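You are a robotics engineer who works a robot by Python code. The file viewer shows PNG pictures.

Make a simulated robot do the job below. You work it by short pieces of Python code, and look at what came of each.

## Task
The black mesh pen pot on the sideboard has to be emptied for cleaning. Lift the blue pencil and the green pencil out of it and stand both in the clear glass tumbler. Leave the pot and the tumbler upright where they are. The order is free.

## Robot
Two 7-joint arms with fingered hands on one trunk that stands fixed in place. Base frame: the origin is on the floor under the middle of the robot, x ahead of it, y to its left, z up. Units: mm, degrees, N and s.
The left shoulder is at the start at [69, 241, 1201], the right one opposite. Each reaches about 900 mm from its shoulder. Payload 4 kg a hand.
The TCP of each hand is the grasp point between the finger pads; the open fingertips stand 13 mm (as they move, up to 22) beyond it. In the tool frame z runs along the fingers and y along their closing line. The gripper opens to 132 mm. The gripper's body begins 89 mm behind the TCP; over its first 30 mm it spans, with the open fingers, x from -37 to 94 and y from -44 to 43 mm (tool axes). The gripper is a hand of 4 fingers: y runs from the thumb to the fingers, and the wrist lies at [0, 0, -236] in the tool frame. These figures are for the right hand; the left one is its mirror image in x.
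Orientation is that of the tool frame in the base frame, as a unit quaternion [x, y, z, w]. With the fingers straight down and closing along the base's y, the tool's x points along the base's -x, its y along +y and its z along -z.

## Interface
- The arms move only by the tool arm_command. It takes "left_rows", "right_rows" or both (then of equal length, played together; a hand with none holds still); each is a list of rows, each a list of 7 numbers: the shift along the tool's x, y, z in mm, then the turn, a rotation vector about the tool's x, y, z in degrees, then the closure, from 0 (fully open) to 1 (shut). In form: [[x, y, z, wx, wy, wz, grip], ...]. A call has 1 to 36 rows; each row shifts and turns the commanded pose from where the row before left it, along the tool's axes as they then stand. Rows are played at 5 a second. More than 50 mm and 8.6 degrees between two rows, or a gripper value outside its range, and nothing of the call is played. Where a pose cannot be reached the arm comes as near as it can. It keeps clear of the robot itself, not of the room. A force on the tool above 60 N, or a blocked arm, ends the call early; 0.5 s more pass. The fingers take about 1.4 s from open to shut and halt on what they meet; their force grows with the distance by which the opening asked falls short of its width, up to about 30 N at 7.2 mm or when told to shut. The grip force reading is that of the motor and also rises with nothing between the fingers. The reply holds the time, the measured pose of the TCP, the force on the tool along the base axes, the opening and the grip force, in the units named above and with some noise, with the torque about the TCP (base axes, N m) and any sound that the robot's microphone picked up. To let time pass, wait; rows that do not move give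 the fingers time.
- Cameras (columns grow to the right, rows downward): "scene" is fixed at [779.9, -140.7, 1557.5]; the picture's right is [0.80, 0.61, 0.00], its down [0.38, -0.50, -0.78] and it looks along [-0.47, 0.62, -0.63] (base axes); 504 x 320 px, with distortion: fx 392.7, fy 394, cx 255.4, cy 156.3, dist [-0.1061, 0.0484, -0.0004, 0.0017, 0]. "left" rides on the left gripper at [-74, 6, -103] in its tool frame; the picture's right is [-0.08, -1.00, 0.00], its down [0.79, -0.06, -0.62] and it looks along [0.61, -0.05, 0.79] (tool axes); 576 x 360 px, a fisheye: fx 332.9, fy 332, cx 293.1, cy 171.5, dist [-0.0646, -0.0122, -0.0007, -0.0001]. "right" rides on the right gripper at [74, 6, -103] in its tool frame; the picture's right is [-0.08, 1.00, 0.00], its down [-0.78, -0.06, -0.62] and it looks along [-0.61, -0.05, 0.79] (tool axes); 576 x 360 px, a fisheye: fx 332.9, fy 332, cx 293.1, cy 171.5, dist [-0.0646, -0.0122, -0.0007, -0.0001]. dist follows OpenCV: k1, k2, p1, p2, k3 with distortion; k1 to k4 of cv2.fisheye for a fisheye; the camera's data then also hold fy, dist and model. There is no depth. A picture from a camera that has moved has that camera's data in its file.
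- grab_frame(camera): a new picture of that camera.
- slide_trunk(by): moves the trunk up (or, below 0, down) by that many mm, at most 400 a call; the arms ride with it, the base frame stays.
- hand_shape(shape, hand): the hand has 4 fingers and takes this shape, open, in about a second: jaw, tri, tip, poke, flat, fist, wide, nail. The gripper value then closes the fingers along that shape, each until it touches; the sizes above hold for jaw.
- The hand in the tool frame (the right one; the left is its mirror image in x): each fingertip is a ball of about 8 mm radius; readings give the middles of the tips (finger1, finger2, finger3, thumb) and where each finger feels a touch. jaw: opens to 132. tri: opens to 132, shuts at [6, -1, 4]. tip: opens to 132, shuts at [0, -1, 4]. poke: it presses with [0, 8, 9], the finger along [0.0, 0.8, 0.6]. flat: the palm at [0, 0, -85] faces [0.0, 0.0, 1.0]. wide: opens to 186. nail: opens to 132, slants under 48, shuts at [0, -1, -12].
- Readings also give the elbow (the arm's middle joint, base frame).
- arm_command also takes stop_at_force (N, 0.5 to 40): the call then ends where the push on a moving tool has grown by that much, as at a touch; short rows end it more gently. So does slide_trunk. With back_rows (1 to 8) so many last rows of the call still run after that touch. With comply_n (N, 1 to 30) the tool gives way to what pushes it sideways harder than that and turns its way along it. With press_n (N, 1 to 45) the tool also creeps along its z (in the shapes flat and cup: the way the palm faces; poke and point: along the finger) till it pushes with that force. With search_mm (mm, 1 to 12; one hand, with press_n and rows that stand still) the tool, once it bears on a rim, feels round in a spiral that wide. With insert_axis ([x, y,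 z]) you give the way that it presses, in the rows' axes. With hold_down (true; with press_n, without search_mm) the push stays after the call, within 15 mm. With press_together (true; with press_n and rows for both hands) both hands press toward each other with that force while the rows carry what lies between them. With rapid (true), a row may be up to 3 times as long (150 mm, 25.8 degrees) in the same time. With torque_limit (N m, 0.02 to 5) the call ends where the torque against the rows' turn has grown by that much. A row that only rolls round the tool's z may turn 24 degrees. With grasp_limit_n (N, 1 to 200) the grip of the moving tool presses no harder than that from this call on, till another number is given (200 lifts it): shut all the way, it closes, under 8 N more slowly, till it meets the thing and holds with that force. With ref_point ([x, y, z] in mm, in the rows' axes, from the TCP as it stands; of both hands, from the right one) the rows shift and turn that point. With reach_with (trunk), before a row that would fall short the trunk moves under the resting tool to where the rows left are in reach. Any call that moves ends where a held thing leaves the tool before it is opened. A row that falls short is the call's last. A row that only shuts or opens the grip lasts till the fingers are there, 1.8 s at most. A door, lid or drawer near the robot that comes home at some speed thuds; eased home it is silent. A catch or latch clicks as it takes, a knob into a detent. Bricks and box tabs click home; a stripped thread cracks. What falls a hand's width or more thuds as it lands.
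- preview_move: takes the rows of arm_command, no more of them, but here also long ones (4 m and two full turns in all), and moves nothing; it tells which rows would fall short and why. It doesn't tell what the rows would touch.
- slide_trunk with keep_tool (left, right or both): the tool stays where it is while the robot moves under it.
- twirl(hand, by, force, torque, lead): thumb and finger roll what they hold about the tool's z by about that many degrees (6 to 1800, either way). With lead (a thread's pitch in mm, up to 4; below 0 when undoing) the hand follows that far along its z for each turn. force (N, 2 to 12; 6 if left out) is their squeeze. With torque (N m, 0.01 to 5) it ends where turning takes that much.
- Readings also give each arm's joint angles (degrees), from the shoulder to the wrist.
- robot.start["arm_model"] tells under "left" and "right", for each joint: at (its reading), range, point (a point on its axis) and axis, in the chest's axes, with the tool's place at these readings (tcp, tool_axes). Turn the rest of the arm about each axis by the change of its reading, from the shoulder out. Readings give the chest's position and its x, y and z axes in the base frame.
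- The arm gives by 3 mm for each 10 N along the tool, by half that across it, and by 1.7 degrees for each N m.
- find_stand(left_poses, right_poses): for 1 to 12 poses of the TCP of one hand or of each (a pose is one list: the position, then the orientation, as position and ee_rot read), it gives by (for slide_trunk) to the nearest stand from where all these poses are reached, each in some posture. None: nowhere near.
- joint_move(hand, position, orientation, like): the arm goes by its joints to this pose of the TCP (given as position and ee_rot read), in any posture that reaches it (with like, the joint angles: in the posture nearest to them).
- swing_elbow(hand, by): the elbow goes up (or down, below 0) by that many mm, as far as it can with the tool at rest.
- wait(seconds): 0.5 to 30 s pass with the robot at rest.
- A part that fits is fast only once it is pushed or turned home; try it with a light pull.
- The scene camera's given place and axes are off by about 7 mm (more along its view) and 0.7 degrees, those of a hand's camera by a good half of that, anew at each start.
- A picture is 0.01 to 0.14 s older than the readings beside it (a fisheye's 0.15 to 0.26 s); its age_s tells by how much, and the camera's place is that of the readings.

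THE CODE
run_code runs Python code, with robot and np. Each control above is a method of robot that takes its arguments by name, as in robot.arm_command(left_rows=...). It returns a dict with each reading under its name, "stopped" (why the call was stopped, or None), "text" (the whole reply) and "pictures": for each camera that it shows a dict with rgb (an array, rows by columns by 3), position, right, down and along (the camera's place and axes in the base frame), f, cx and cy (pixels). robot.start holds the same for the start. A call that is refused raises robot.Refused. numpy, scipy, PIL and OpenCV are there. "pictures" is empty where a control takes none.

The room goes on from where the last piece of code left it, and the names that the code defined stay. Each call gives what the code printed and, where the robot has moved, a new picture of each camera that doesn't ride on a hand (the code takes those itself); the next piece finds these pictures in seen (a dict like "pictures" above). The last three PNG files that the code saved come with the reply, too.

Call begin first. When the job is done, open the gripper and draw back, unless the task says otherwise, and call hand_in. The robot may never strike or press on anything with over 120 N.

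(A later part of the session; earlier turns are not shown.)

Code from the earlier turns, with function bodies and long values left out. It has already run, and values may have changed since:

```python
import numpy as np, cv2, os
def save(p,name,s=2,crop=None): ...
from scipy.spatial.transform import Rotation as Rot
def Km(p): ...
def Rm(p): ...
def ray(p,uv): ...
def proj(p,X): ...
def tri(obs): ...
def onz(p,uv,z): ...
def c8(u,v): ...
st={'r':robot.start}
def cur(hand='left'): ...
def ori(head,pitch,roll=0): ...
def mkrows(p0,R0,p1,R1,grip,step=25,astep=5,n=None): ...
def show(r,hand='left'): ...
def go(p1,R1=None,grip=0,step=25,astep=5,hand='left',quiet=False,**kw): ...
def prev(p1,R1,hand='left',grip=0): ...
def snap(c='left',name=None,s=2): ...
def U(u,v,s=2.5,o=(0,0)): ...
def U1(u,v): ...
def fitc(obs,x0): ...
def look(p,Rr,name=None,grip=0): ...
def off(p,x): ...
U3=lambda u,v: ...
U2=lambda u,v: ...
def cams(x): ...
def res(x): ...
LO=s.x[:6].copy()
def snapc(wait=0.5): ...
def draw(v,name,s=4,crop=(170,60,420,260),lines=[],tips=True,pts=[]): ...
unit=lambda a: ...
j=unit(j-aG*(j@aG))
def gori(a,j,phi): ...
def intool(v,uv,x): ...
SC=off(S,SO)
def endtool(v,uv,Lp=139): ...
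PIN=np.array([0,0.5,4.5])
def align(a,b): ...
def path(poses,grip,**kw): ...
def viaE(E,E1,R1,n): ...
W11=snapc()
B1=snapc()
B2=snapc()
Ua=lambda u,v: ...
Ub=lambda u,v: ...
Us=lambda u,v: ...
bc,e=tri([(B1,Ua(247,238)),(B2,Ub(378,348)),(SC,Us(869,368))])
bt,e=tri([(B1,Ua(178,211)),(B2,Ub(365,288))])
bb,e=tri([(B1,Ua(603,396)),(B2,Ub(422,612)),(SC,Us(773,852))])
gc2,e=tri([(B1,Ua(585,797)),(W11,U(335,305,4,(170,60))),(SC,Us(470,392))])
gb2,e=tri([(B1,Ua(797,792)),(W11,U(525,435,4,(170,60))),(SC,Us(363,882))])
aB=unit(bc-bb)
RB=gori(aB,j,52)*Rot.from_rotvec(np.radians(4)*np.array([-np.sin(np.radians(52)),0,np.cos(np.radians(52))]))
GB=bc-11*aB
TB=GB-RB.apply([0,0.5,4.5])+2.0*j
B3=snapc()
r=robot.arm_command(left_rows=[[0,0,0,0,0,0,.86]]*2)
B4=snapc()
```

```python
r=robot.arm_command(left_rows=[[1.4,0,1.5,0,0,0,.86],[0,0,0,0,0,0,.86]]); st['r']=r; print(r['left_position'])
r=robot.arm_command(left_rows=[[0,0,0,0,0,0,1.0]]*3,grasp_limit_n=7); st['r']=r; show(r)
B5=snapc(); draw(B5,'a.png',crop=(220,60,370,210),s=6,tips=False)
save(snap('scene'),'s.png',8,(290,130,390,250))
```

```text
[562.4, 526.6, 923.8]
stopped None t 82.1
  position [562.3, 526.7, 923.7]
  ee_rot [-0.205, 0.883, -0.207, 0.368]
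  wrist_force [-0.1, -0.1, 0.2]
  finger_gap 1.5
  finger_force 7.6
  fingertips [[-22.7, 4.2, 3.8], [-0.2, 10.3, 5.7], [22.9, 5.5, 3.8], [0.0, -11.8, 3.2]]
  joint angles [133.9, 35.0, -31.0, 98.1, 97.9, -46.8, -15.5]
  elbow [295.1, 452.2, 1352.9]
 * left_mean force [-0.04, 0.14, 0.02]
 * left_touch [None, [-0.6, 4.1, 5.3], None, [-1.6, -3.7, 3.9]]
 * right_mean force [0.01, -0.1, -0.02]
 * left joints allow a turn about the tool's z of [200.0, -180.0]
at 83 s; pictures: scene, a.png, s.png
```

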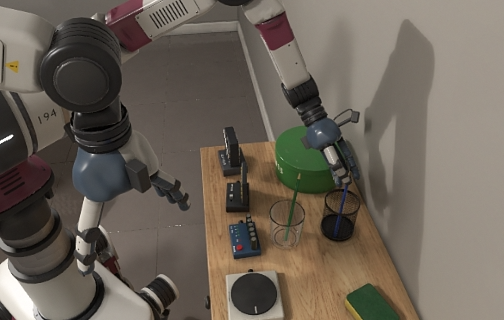

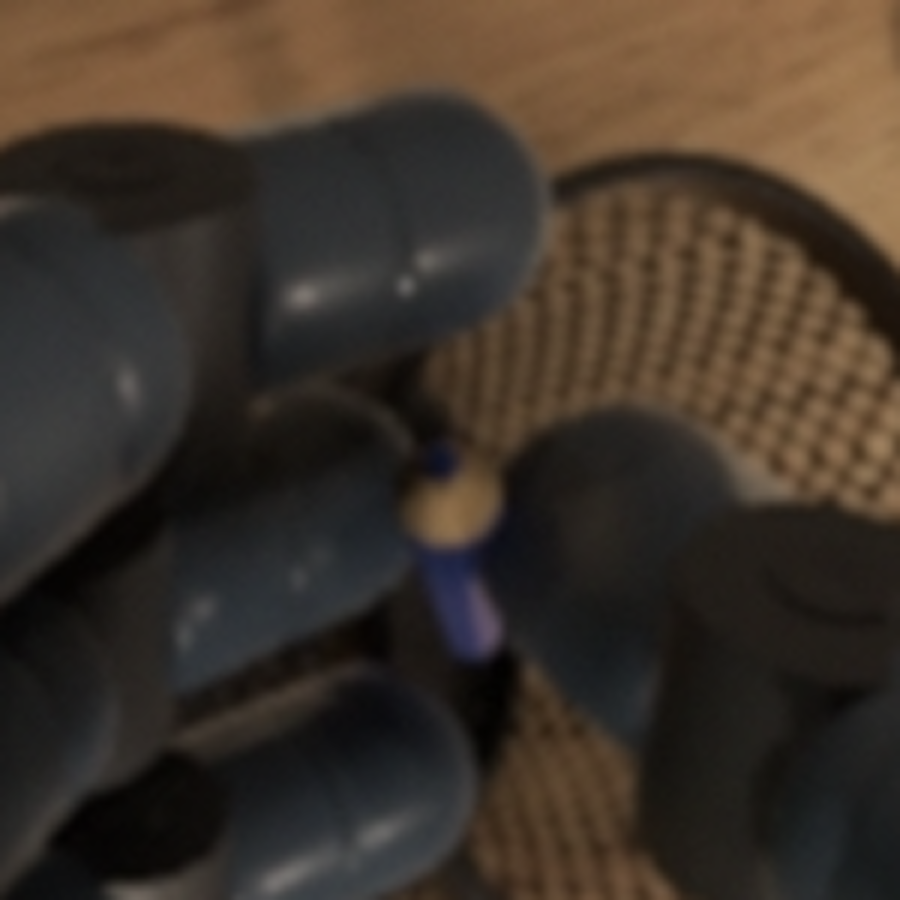

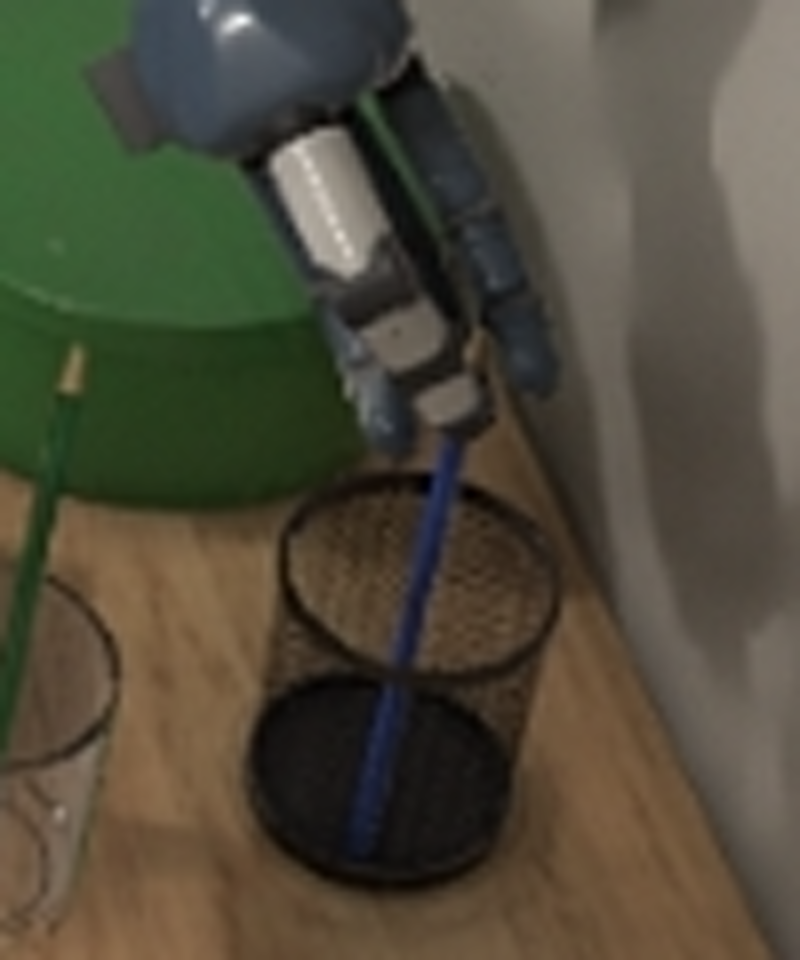

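```python
E=endtool(B5,U(477,638,6,(220,60)),140); p,Rc=cur(); a=unit(Rc.apply(PIN-E)); print(E,p+Rc.apply(E),a)
r=go(p+25*a,Rc,grip=1,step=5,stop_at_force=5,quiet=True); print(r['stopped'],r['left_position'],r['left_touch'])
p,Rc=cur(); RU=align(a,np.array([0,0,1.]))*Rc
ps=viaE(E,[574,476,875],RU,14)
pv=robot.preview_move(left_rows=path(ps,1))['text']; print(pv)
assert 'every row' in pv
r=robot.arm_command(left_rows=path(ps,1)); st['r']=r; print(r['stopped'],r['left_position'],r['left_touch'])
p,Rc=cur()
r=go(p+[0,0,55],Rc,grip=1,step=10)
B6=snapc(); draw(B6,'a.png',crop=(170,60,420,300),s=4,tips=False)
S11=snap('scene'); save(S11,'s.png',6,(250,90,390,260))
```

```text
[ 91.43306791 -11.38838137 109.85018026] [586.41903898 446.62949999 807.23648542] [-0.14941018  0.56799674  0.80935549]
None [557.3, 539.9, 943.9] [[-16.9, 0.2, -0.7], None, None, None]
every row is in reach
left fingertips at the last pose, as now bent (base frame): [[591.0, 481.0, 1031.0], [574.0, 480.0, 1016.0], [556.0, 476.0, 1001.0], [575.0, 469.0, 1017.0]]
None [573.1, 473.5, 1018.7] [[-17.2, -0.8, 1.4], None, None, None]
stopped stopped in row 6 (left hand): the held thing left the tool; the commanded pose is now the measured one t 88.8
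  position [572.5, 474.6, 1054.3]
  ee_rot [-0.102, 0.93, 0.082, 0.343]
  wrist_force [0.7, -0.3, 0.5]
  finger_gap 0.3
  finger_force 7.3
  fingertips [[-23.2, 1.4, 3.8], [0.2, 5.3, 5.6], [22.9, 0.7, 4.3], [-0.5, -5.5, 1.7]]
  joint angles [149.3, -0.6, -34.0, 116.5, 116.3, -22.6, -28.7]
  elbow [289.9, 251.4, 1467.0]
 * left joints allow a turn about the tool's z of [90.0, -260.0]
 * heard thud
 * stopped in row 6 (left hand) the held thing left the tool; the commanded pose is now the measured one
at 89 s; pictures: scene, a.png, s.png
```

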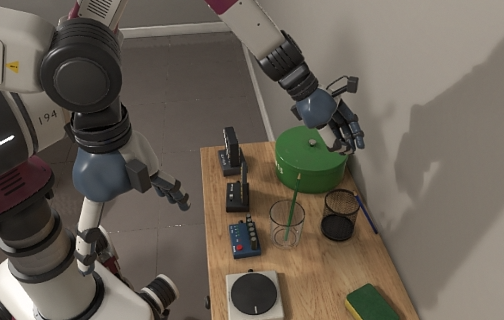

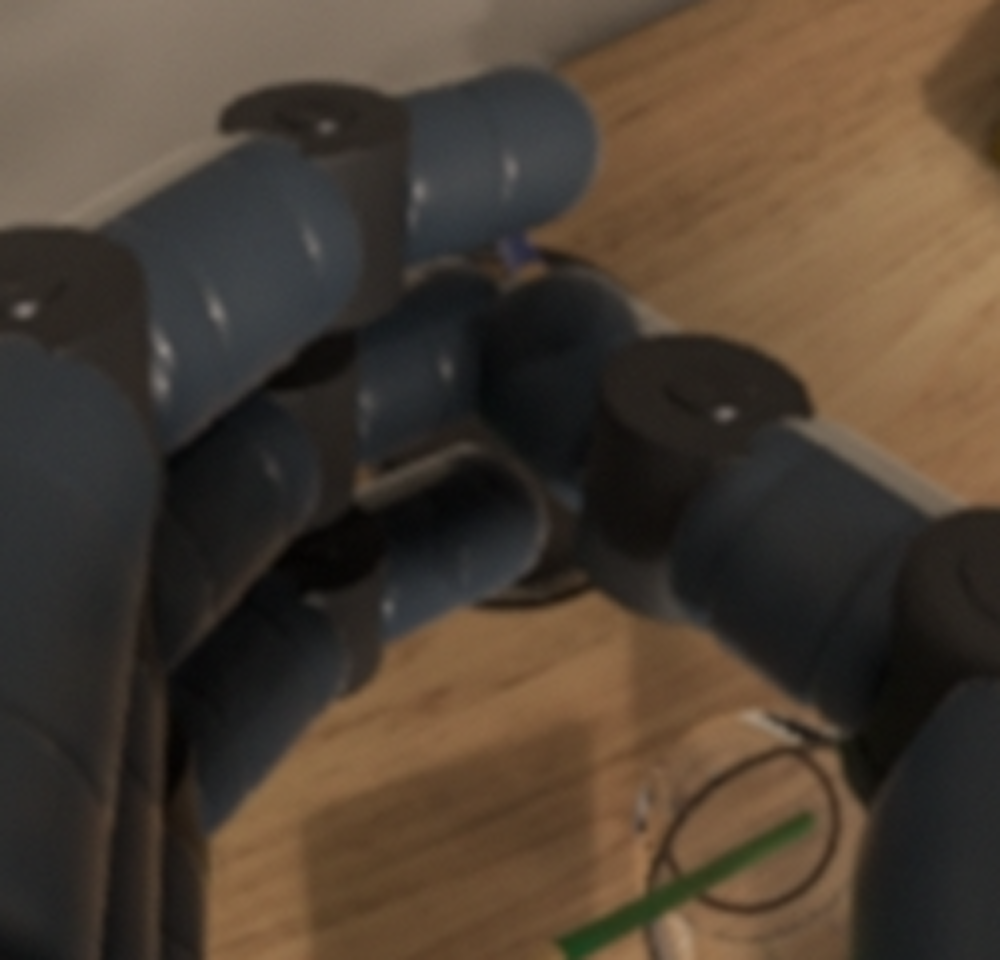

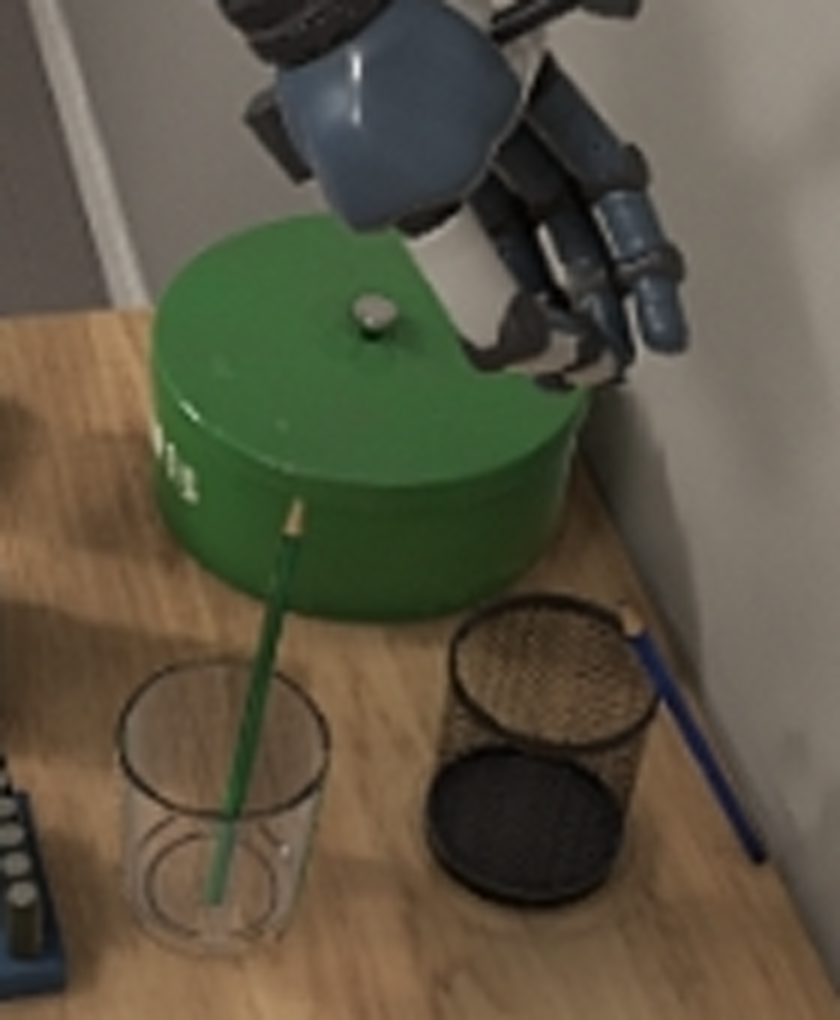

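```python
p,Rc=cur()
r=go([570,440,1060],ori(20,45),grip=0.2,step=10,astep=4,quiet=True); print(r['stopped'],r['left_position'])
F1=snapc(); draw(F1,'a.png',crop=(170,10,420,260),s=4,tips=False)
r=go([620,380,1040],ori(35,45),grip=0.2,step=10,astep=4,quiet=True); print(r['stopped'],r['left_position'],r['left_joint angles'])
F2=snapc(); save(F2,'b.png',2.5)
S12=snap('scene'); save(S12,'s.png',10,(305,165,405,255))
```

```text
None [568.5, 440.1, 1060.1]
None [615.2, 386.8, 1040.8] [144.5, -17.2, -23.0, 114.6, 161.6, -9.4, -35.4]
at 94 s; pictures: scene, a.png, b.png, s.png
```

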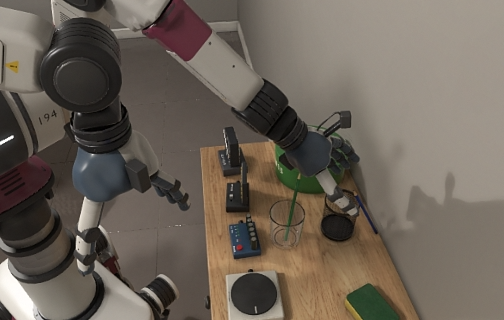

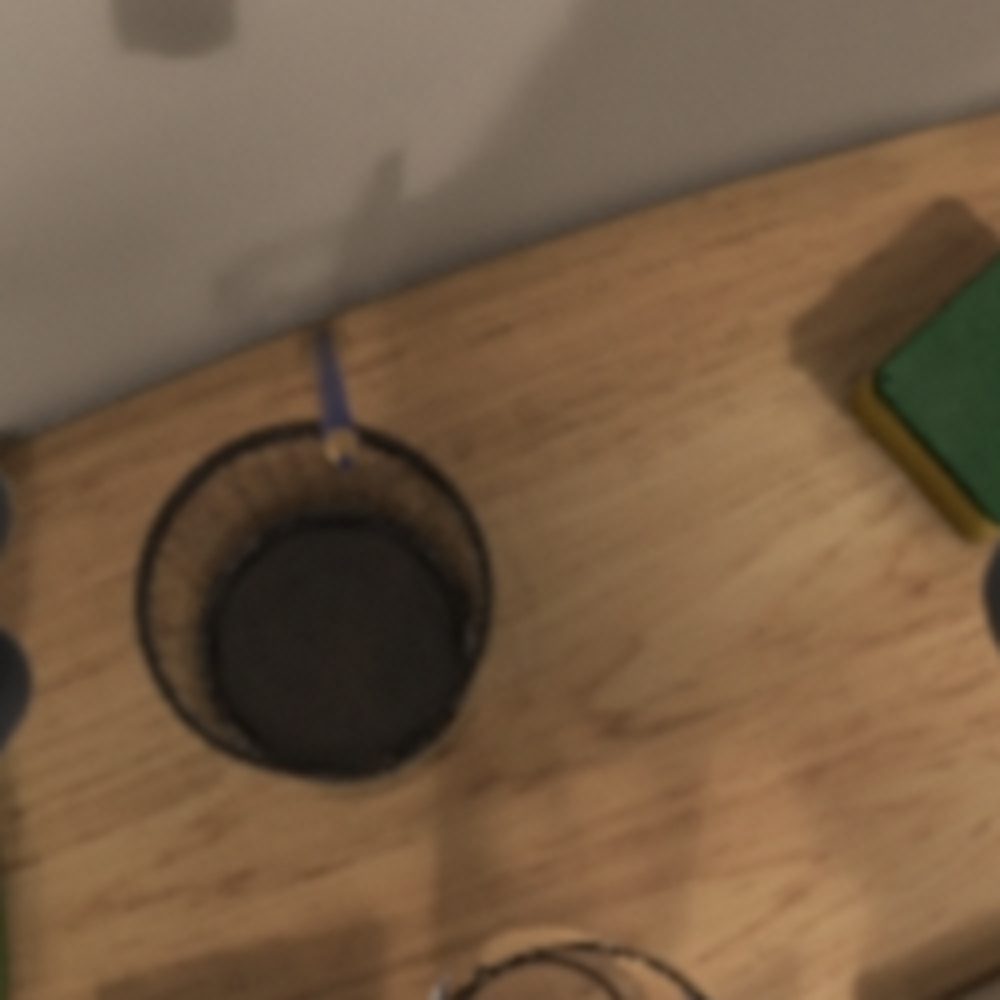

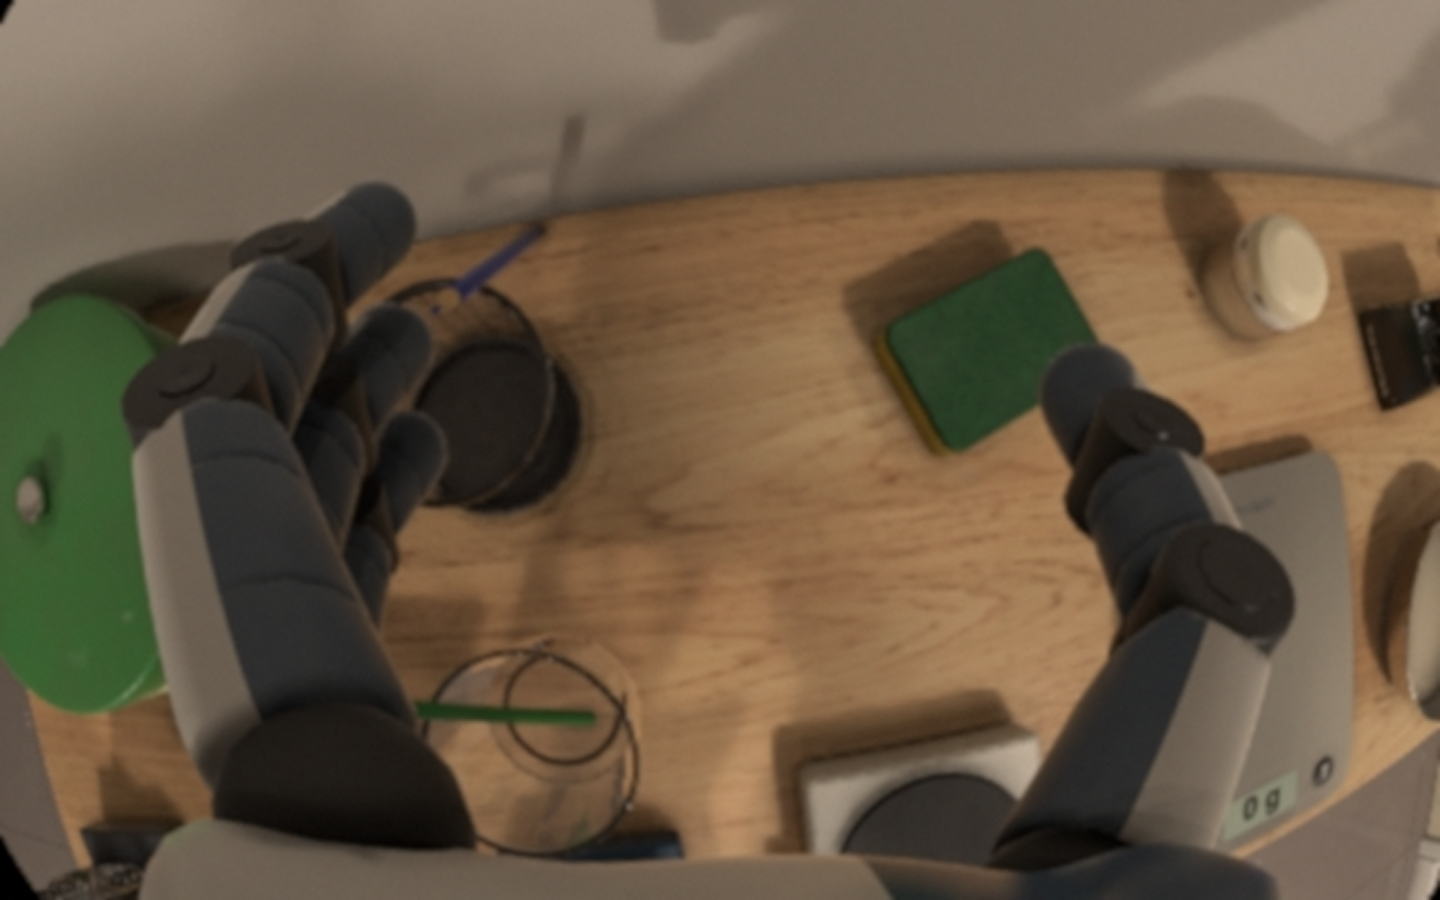

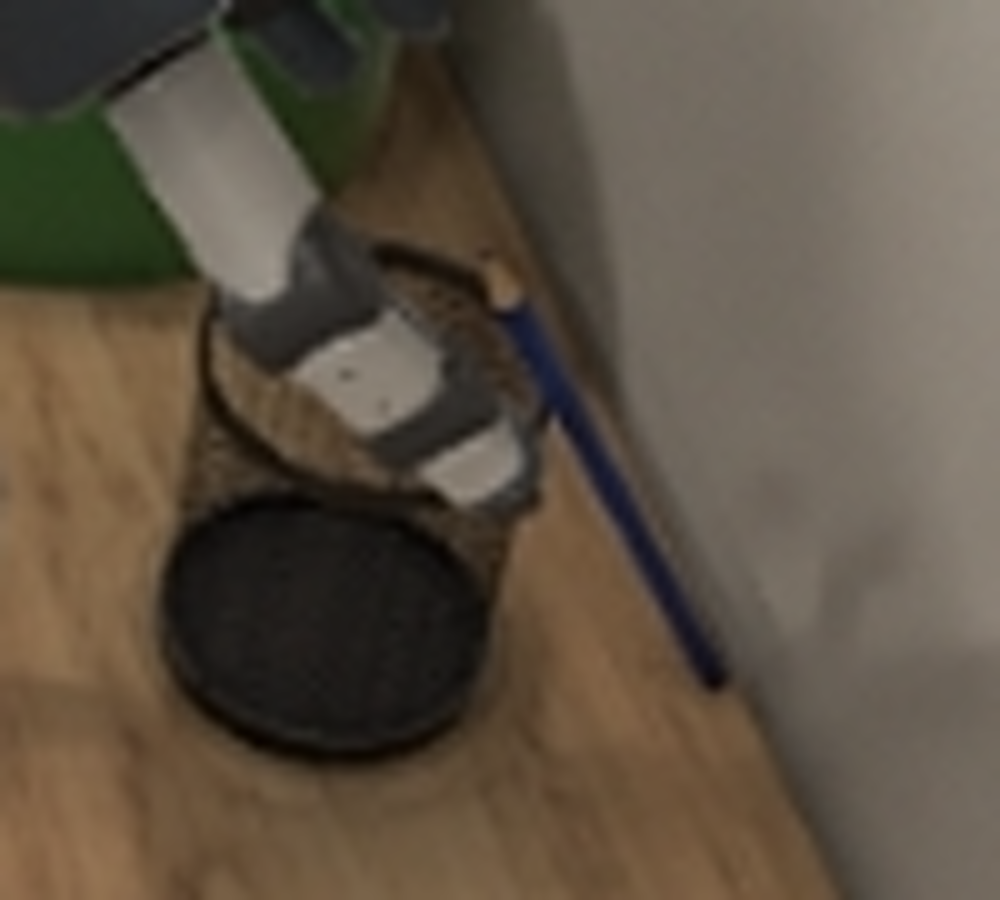

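```python
r=go([575,440,1030],ori(15,42),grip=0.2,step=10,astep=4,quiet=True); print(r['stopped'],r['left_position'],r['left_joint angles'])
F3=snapc(); draw(F3,'a.png',crop=(200,50,350,200),s=6,tips=False)
r=go([545,505,1030],ori(0,45,-15),grip=0.2,step=10,astep=4,quiet=True); print(r['stopped'],r['left_position'],r['left_joint angles'])
F4=snapc(); draw(F4,'b.png',crop=(220,10,420,210),s=5,tips=False)
draw(F2,'c.png',crop=(150,70,250,150),s=10,tips=False)
```

```text
None [574.1, 439.4, 1030.7] [145.6, -2.3, -31.1, 123.3, 142.7, -34.6, -48.0]
None [545.5, 506.4, 1030.1] [155.6, 22.5, -34.8, 115.0, 105.1, -28.6, -33.4]
at 99 s; pictures: scene, a.png, b.png, c.png
```

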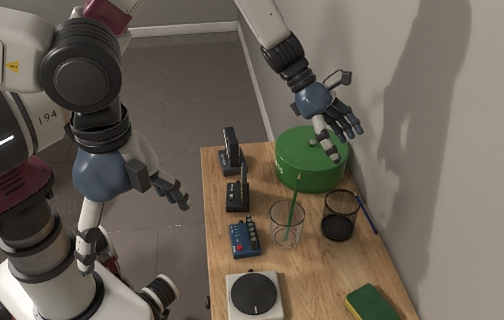

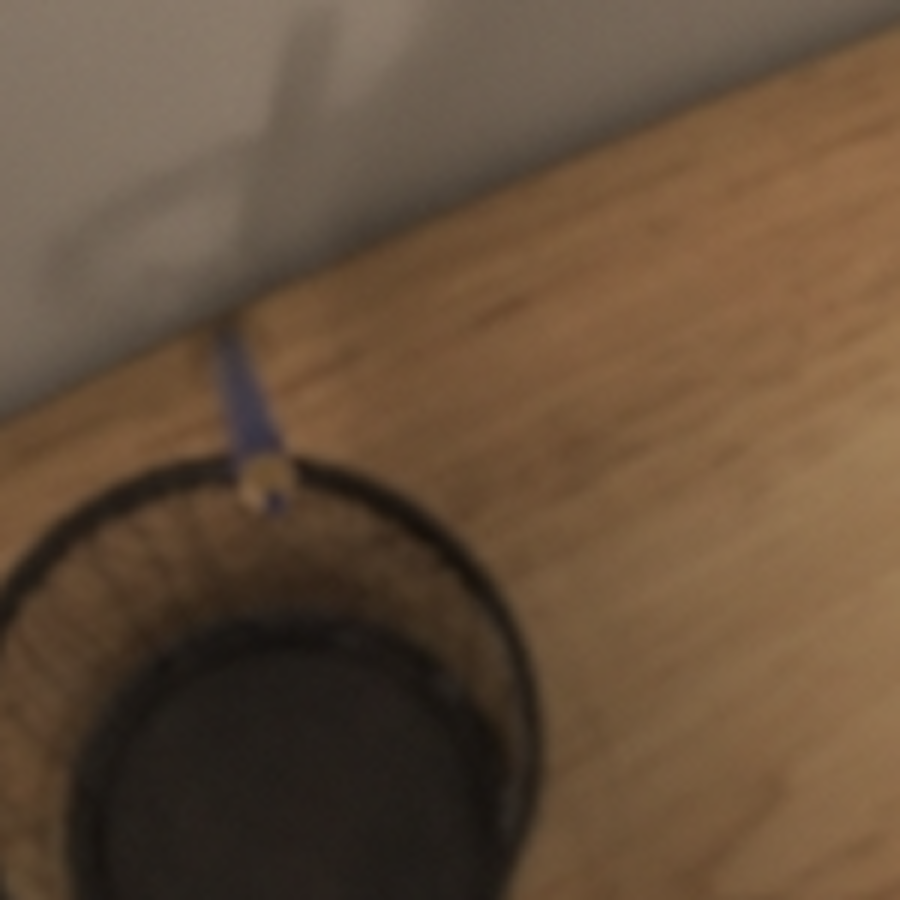

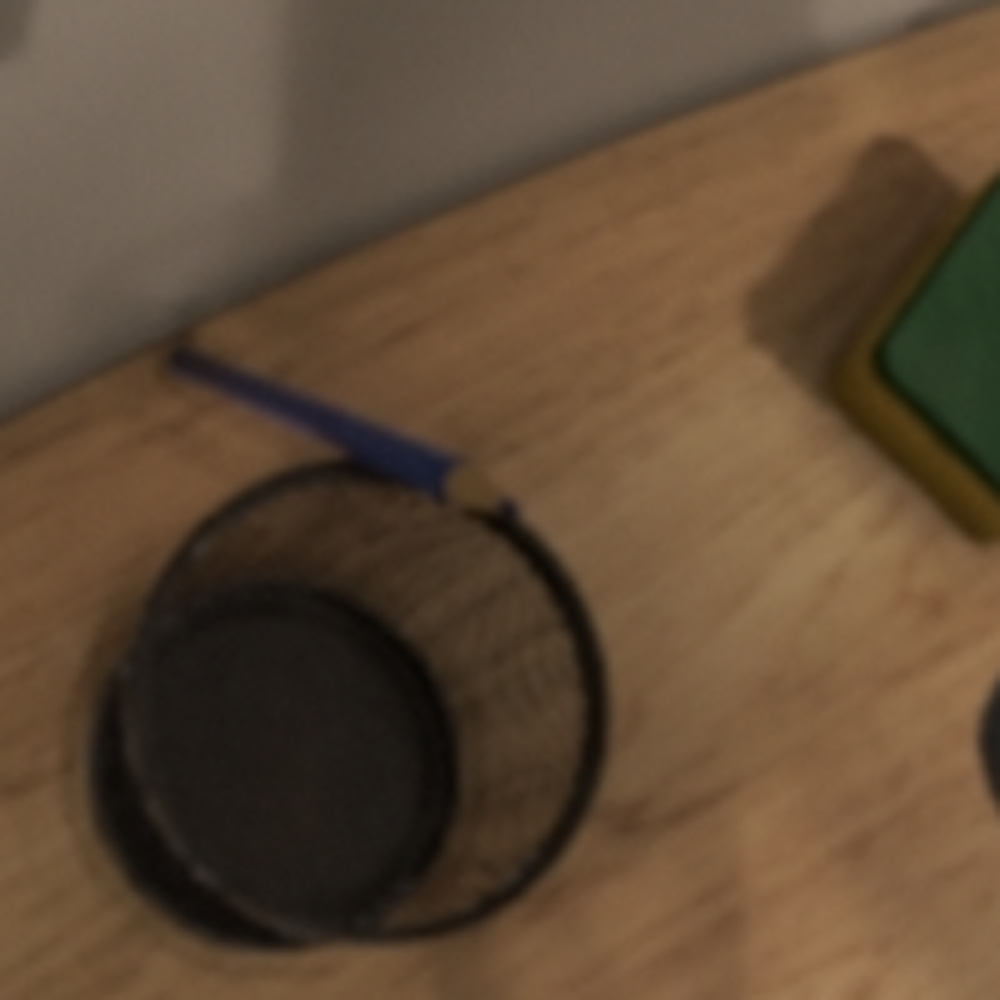

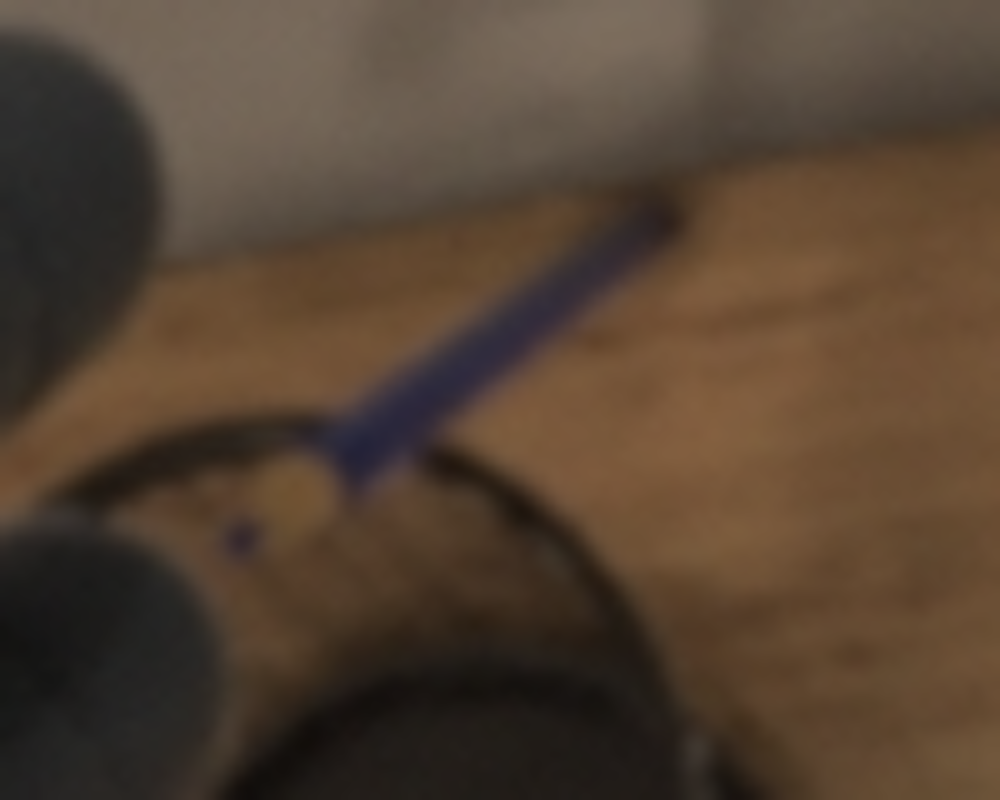

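```python
u1=lambda u,v:U(u,v,4,(170,10));u2=lambda u,v:U(u,v,10,(150,70));u3=lambda u,v:U(u,v,6,(200,50));u4=lambda u,v:U(u,v,5,(220,10));us=lambda u,v:U(u,v,10,(305,165))
bc,e=tri([(F1,u1(339,443)),(F2,u2(315,482)),(F3,u3(266,478)),(F4,u4(462,484)),(SC,us(509,305))]); print('collar',bc,e)
bt,e=tri([(F1,u1(346,468)),(F2,u2(228,547)),(F3,u3(275,508)),(F4,u4(519,514))]); print('tip',bt,e)
bb,e=tri([(F1,u1(320,335)),(F2,u2(665,215)),(F3,u3(225,335)),(F4,u4(178,358)),(SC,us(715,680))]); print('foot',bb,e,np.linalg.norm(bc-bb),bb[0]+bb[1])
aB=unit(bc-bb); print(aB,np.degrees(np.arccos(aB[2])))
print('pot rim',fitc([(F1,[u1(*a) for a in [(320,428),(141,600),(486,600),(320,772)]]),(F4,[u4(*a) for a in [(597,700),(380,930),(125,700),(250,490)]]),(F3,[u3(*a) for a in [(180,473),(530,740),(420,520)]])],[575,479,892,40]))
for z in [892.6]:
    q=bb+aB*(z-bb[2])/aB[2]; print(q,np.hypot(q[0]-575.7,q[1]-479.3), 'along from collar',np.linalg.norm(q-bc))
for uv in [(0,425),(500,170),(880,25)]: q=onz(F3,u3(*uv),797); print(q,q[0]+q[1])
```

```text
collar [601.9 481.8 930. ] [0.7, 0.6, 0.9, 0.6, 1.3]
tip [593.8 476.4 948.7] [0.3, 1.2, 0.9, 0.4]
foot [661.  524.2 799.7] [0.5, 1.4, 1.5, 0.2, 0.7] 149.22687425527613 1185.2
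[-0.39604126 -0.28413113  0.87316712] 29.171208478609746
pot rim (array([575.5, 480.1, 892.7,  40. ]), np.float64(0.55))
[618.86346892 493.97006907 892.6       ] 45.588331572715234 along from collar 42.83257941018671
[632.5 561.8 797. ] 1194.3
[714.5 486.  797. ] 1200.5
[776.4 421.5 797. ] 1197.9
at 99 s; pictures: none, as the robot has not moved
```

```python
q,e=tri([(F1,u1(395,158)),(F2,U(575,122)),(F3,u3(312,12))]); print('shadow tip on wall',q,e,q[0]+q[1])
r=go([540,430,1070],ori(20,45),grip=0.2,step=12,astep=4,quiet=True); print(r['stopped'],r['left_position'],r['left_joint angles'])
r=robot.hand_shape(shape='nail',hand='left'); st['r']=r; show(r)
for g in [0.6,0.8,0.9,0.94]:
    r=robot.arm_command(left_rows=[[0,0,0,0,0,0,g]]*2); st['r']=r
    print(g,r['left_finger_gap'],r['left_fingertips'])
    if g in(0.8,0.94):
        v=snapc(); draw(v,f'g{g}.png',crop=(170,80,420,280),s=4)
save(snap('scene'),'s.png',8,(270,80,390,180))
```

```text
shadow tip on wall [685.6 508.5 890.7] [0.3, 2.1, 2.4] 1194.1
None [539.4, 429.4, 1070.3] [156.1, -5.3, -30.2, 128.7, 137.1, -24.9, -40.3]
stopped None t 101.8
  position [539.6, 429.6, 1070.0]
  ee_rot [-0.159, 0.91, 0.061, 0.377]
  wrist_force [0.3, -0.5, -0.7]
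  finger_gap 131.7
  finger_force 0.0
  fingertips [[-23.2, 99.1, -9.0], [0.1, 74.6, 4.6], [22.5, 99.6, -10.4], [0.1, -74.4, 4.2]]
  joint angles [156.2, -5.2, -30.2, 128.7, 137.0, -24.9, -40.2]
  elbow [256.5, 223.5, 1488.2]
0.6 52.5 [[-22.3, 102.0, -10.9], [0.7, 35.1, -7.2], [23.3, 99.6, -9.1], [-0.2, -35.7, -9.7]]
0.8 27.4 [[-23.4, 100.2, -9.7], [-0.4, 21.6, -11.0], [22.8, 102.3, -10.8], [-0.1, -23.8, -12.9]]
0.9 13.6 [[-23.5, 98.5, -9.3], [0.0, 15.2, -10.8], [22.9, 99.5, -10.1], [-0.3, -16.9, -13.7]]
0.94 7.1 [[-22.8, 97.2, -7.8], [0.2, 11.1, -11.0], [23.6, 101.9, -12.0], [-0.8, -13.6, -13.2]]
at 109 s; pictures: scene, g0.8.png, g0.94.png, s.png
```

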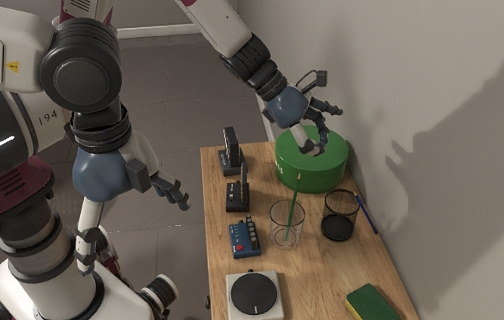

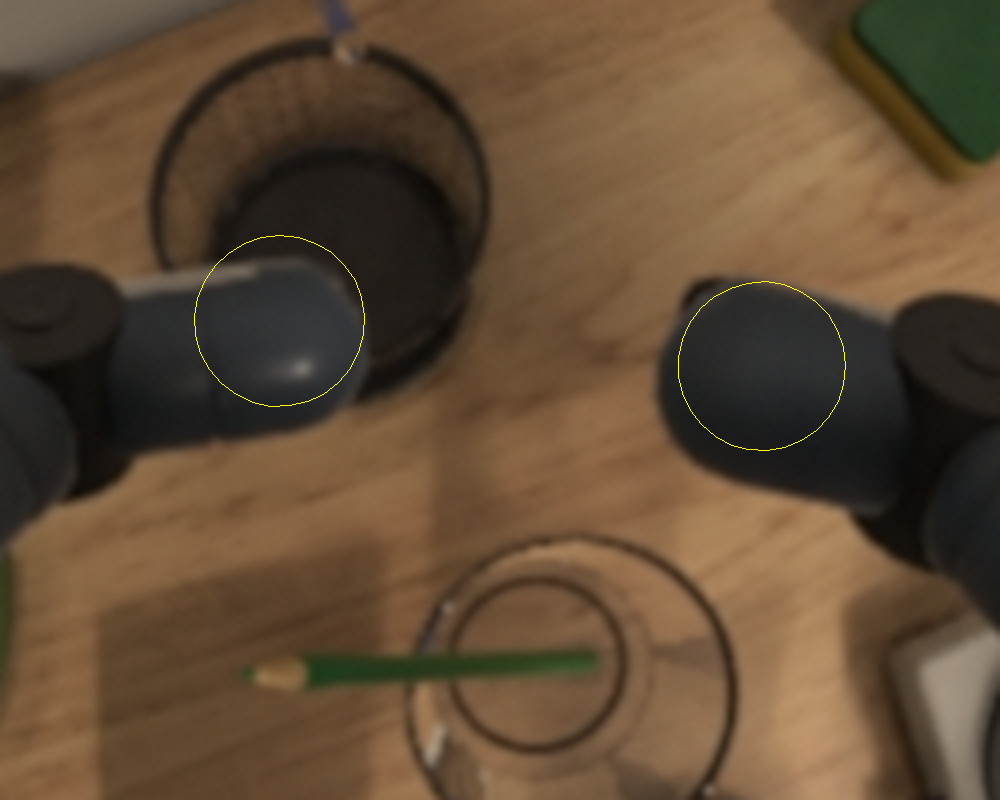

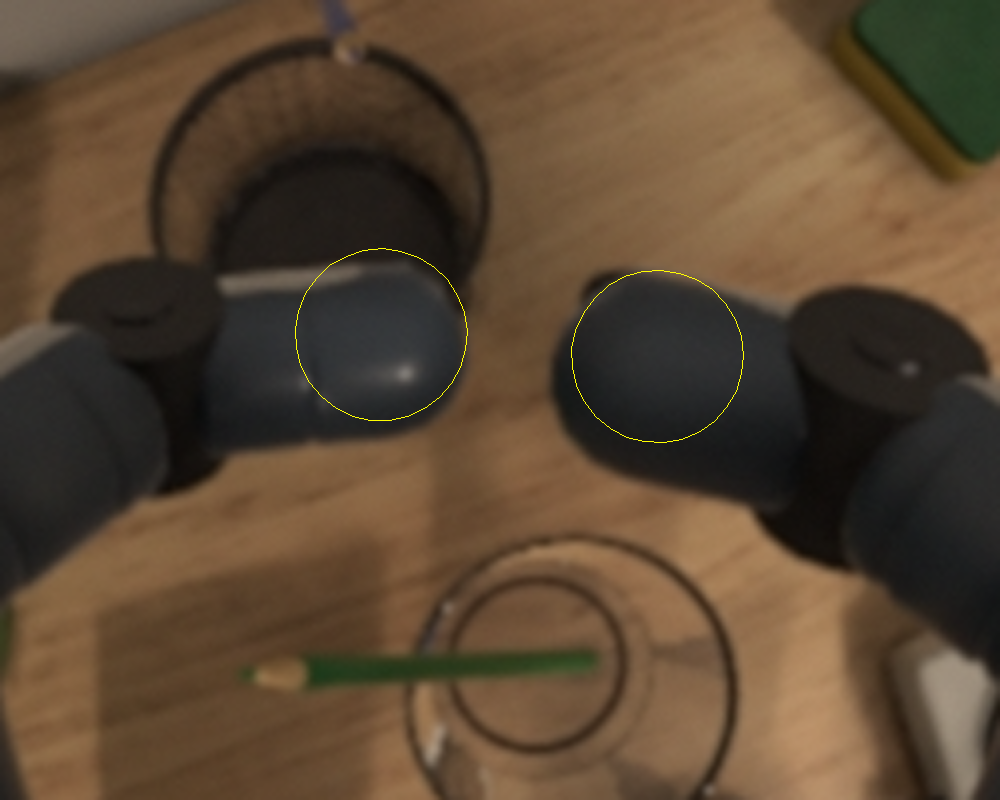

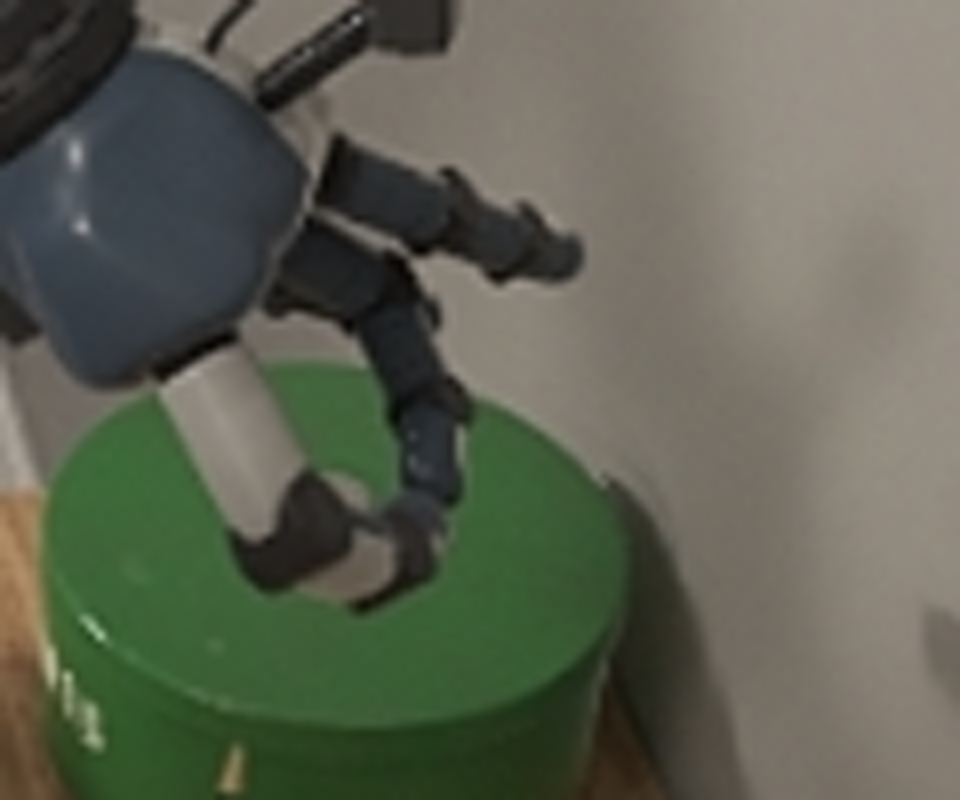

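```python
r=robot.hand_shape(shape='jaw',hand='left'); st['r']=r
r=robot.arm_command(left_rows=[[0,0,0,0,0,0,0.7]]*2); st['r']=r
def gori2(a,head,phi,ay):
    h=np.array([np.cos(np.radians(head)),np.sin(np.radians(head)),0])
    return gori(a,h,phi)*Rot.from_rotvec(np.arcsin(ay)*np.array([-np.sin(np.radians(phi)),0,np.cos(np.radians(phi))]))
gtip=gc2+18*unit(gc2-gb2)
PIN=np.array([0,-0.3,4.5])
for head in [20,28,35]:
    RB=gori2(aB,head,80,0.10); GB=bc-16*aB; TB=GB-RB.apply(PIN)
    print('HEAD',head,RB.as_matrix().T.round(2).tolist(),'axis in tool',RB.inv().apply(aB).round(2),TB.round(1),'green tip in tool',RB.inv().apply(gtip-TB).round())
    for n,t in dict(cam=(-74,6,-103),idx=(-23,23,5),ring=(23,23,5),ringshut=(23,5,4),mid=(0,23,5),thumb=(0,-24,4),ringDIP=(23,38,-17)).items():
        q=TB+RB.apply(t); print('  ',n,q.round(0),'wall',round((1195-q[0]-q[1])/1.414),'rim',round(np.hypot(np.hypot(q[0]-575.7,q[1]-479.3)-40,q[2]-892.6),1))
    p,Rc=cur(); rows=mkrows(p,Rc,TB-RB.apply([0,0,70]),RB,.7)+mkrows(TB-RB.apply([0,0,70]),RB,TB,RB,.7)
    print(robot.preview_move(left_rows=rows)['text'])
```

```text
HEAD 20 [[-0.78, -0.17, -0.61], [-0.38, 0.9, 0.24], [0.5, 0.41, -0.76]] axis in tool [-0.17  0.1  -0.98] [605.9 484.8 919.5] green tip in tool [  83.   23. -111.]
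   cam [ 609.  460. 1044.] wall 89 rim 151.4
   idx [618. 511. 935.] wall 47 rim 44.3
   ring [582. 504. 907.] wall 78 rim 20.9
   ringshut [588. 487. 904.] wall 85 rim 27.7
   mid [600. 507. 921.] wall 62 rim 28.7
   thumb [617. 465. 911.] wall 80 rim 18.6
   ringDIP [565. 508. 927.] wall 86 rim 36.1
every row is in reach
left fingertips at the last pose, as now bent (base frame): [[616.0, 516.0, 937.0], [598.0, 512.0, 923.0], [580.0, 509.0, 909.0], [619.0, 461.0, 910.0]]
HEAD 28 [[-0.72, -0.31, -0.62], [-0.51, 0.85, 0.16], [0.48, 0.43, -0.76]] axis in tool [-0.17  0.1  -0.98] [605.9 484.7 919.5] green tip in tool [  80.   39. -109.]
   cam [ 607.  468. 1045.] wall 85 rim 153.0
   idx [613. 513. 934.] wall 48 rim 42.5
   ring [580. 499. 905.] wall 82 rim 23.2
   ringshut [589. 484. 903.] wall 87 rim 28.2
   mid [597. 506. 919.] wall 65 rim 27.4
   thumb [620. 466. 913.] wall 77 rim 20.9
   ringDIP [562. 502. 924.] wall 92 rim 34.3
every row is in reach
left fingertips at the last pose, as now bent (base frame): [[611.0, 518.0, 935.0], [594.0, 511.0, 921.0], [577.0, 504.0, 907.0], [623.0, 462.0, 912.0]]
HEAD 35 [[-0.65, -0.43, -0.63], [-0.61, 0.79, 0.09], [0.46, 0.45, -0.77]] axis in tool [-0.17  0.1  -0.98] [606.  484.6 919.5] green tip in tool [  75.   52. -106.]
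   cam [ 603.  475. 1046.] wall 83 rim 154.0
   idx [609. 515. 932.] wall 50 rim 40.7
   ring [579. 495. 903.] wall 85 rim 26.1
   ringshut [590. 480. 902.] wall 88 rim 27.6
   mid [594. 505. 918.] wall 68 rim 26.6
   thumb [622. 467. 914.] wall 74 rim 23.1
   ringDIP [560. 497. 922.] wall 97 rim 33.4
every row is in reach
left fingertips at the last pose, as now bent (base frame): [[606.0, 519.0, 933.0], [591.0, 509.0, 919.0], [576.0, 500.0, 904.0], [626.0, 464.0, 914.0]]
at 113 s; pictures: scene
```

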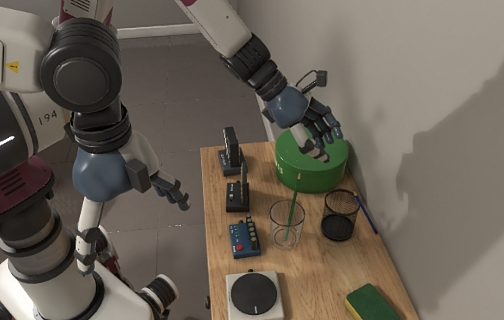

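```python
RB=gori2(aB,35,80,0.10); GB=bc-14*aB; TB=GB-RB.apply(PIN)
r=go(TB+80*aB,RB,grip=.72,step=12,astep=4,quiet=True); print(r['stopped'],r['left_position'],r['left_joint angles'])
r=go(TB+45*aB,RB,grip=.72,step=8,quiet=True,stop_at_force=3); print(r['stopped'],r['left_position'],TB+45*aB)
def snapavg(n=5):
    ps=[];qs=[]
    for i in range(n):
        r=robot.wait(seconds=0.5) if i==0 else robot.grab_frame(camera='left')
        if i>0: pics=r['pictures']['left']; ps.append((pics['position'],Rm(pics),pics['rgb']))
        if 'left_position' in r: qs.append((r['left_position'],r['left_ee_rot'])); st['r']=r
    v=dict(pics); v['rgb']=np.mean([x[2] for x in ps],0).astype(np.uint8); v['position']=np.mean([x[0] for x in ps],0)
    M=Rot.from_matrix([x[1] for x in ps]).mean().as_matrix(); v['right'],v['down'],v['along']=M.T
    v=off(v,LO); v['tcp']=np.mean([q[0] for q in qs],0); v['R']=Rot.from_quat([q[1] for q in qs]).mean(); v['tips']=np.array(st['r']['left_fingertips'])
    print('cam in tool',v['R'].inv().apply(v['position']-v['tcp']).round(1),len(qs),np.std([x[0] for x in ps],0).round(2))
    return v
H1=snapavg(); draw(H1,'a.png',crop=(220,60,370,210),s=6,tips=False,pts=[GB,bc,bt,bb])
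save(snap('scene'),'s.png',8,(295,130,405,250))
```

```text
None [573.7, 460.6, 992.3] [137.4, -11.1, -29.4, 113.5, 148.4, -8.4, -26.8]
None [586.4, 473.4, 959.9] [587.38718028 471.22268784 960.56276551]
cam in tool [ -73.9    8.  -109.7] 1 [0. 0. 0.]
at 117 s; pictures: scene, a.png, s.png
```

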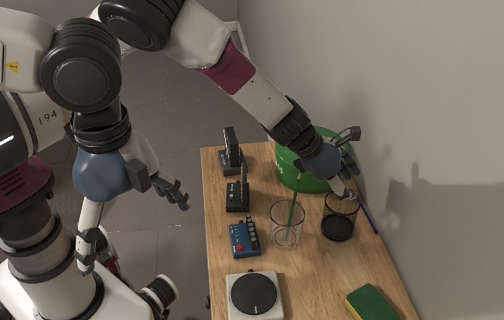

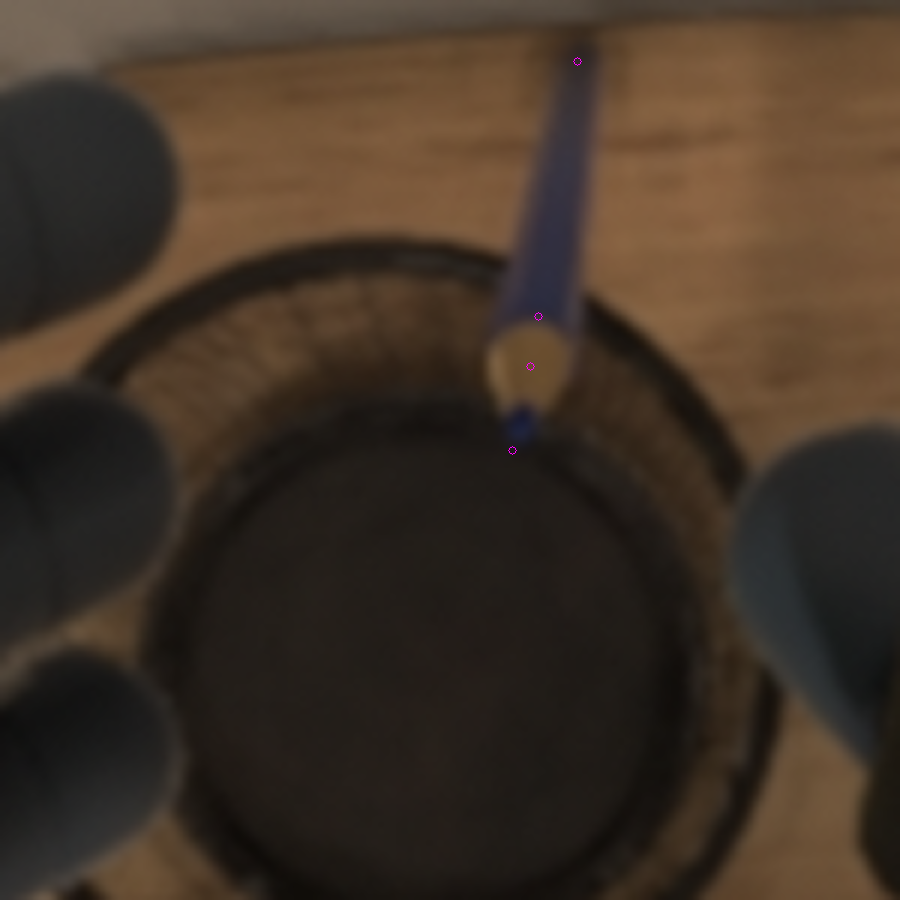

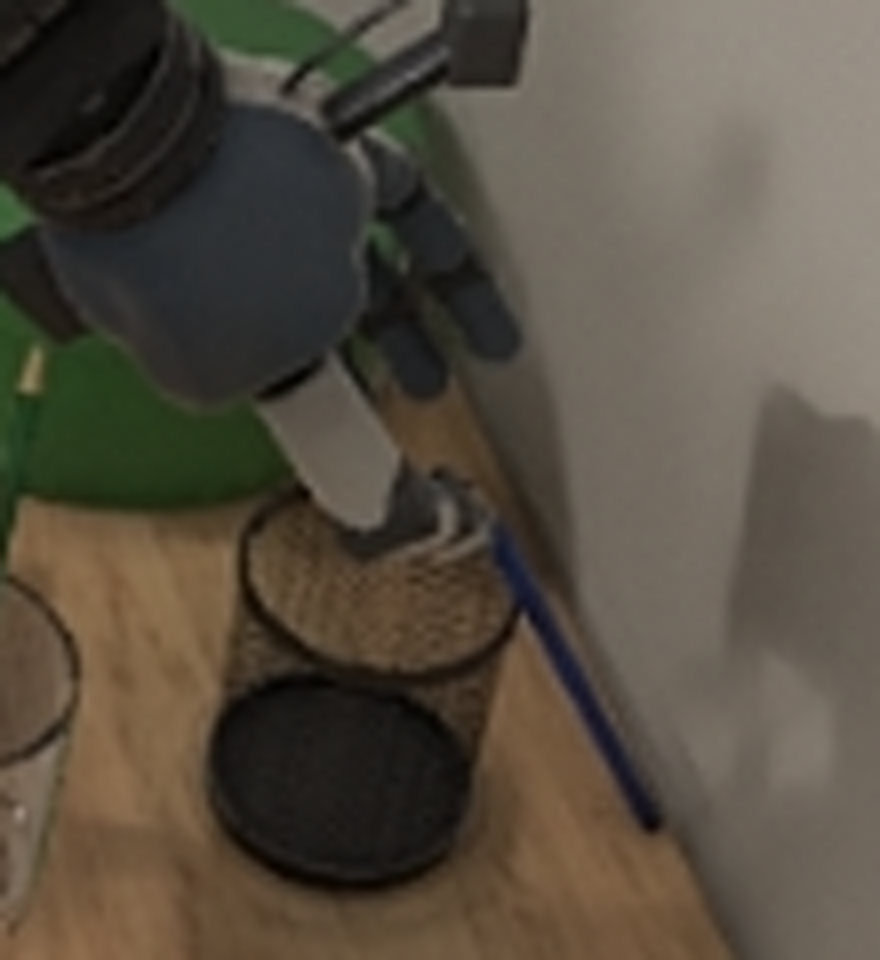

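```python
r=go(TB+20*aB,RB,grip=.72,step=5,quiet=True,stop_at_force=3); print(r['stopped'],r['left_position'],TB+20*aB)
r=go(TB,RB,grip=.72,step=4,quiet=True,stop_at_force=3); print(r['stopped'],r['left_position'],TB, r['left_joint angles'])
H2=snapavg(); draw(H2,'a.png',crop=(220,60,370,210),s=6,tips=False,pts=[GB,bc,bt,bb,H2['tcp']+H2['R'].apply(PIN)])
save(snap('scene'),'s.png',8,(295,130,405,250))
print('pencil in tool',H2['R'].inv().apply(GB-H2['tcp']).round(1),H2['R'].inv().apply(aB).round(3))
```

```text
None [597.7, 478.8, 937.3] [597.28821189 478.32596603 938.73358751]
None [605.7, 482.2, 923.0] [605.20903719 484.00858857 921.27024512] [123.1, -10.0, -33.6, 103.2, 146.4, -12.9, -19.1]
cam in tool [ -75.1    9.2 -109.7] 1 [0. 0. 0.]
pencil in tool [0.4 1.1 6.5] [-0.178  0.099 -0.979]
at 121 s; pictures: scene, a.png, s.png
```

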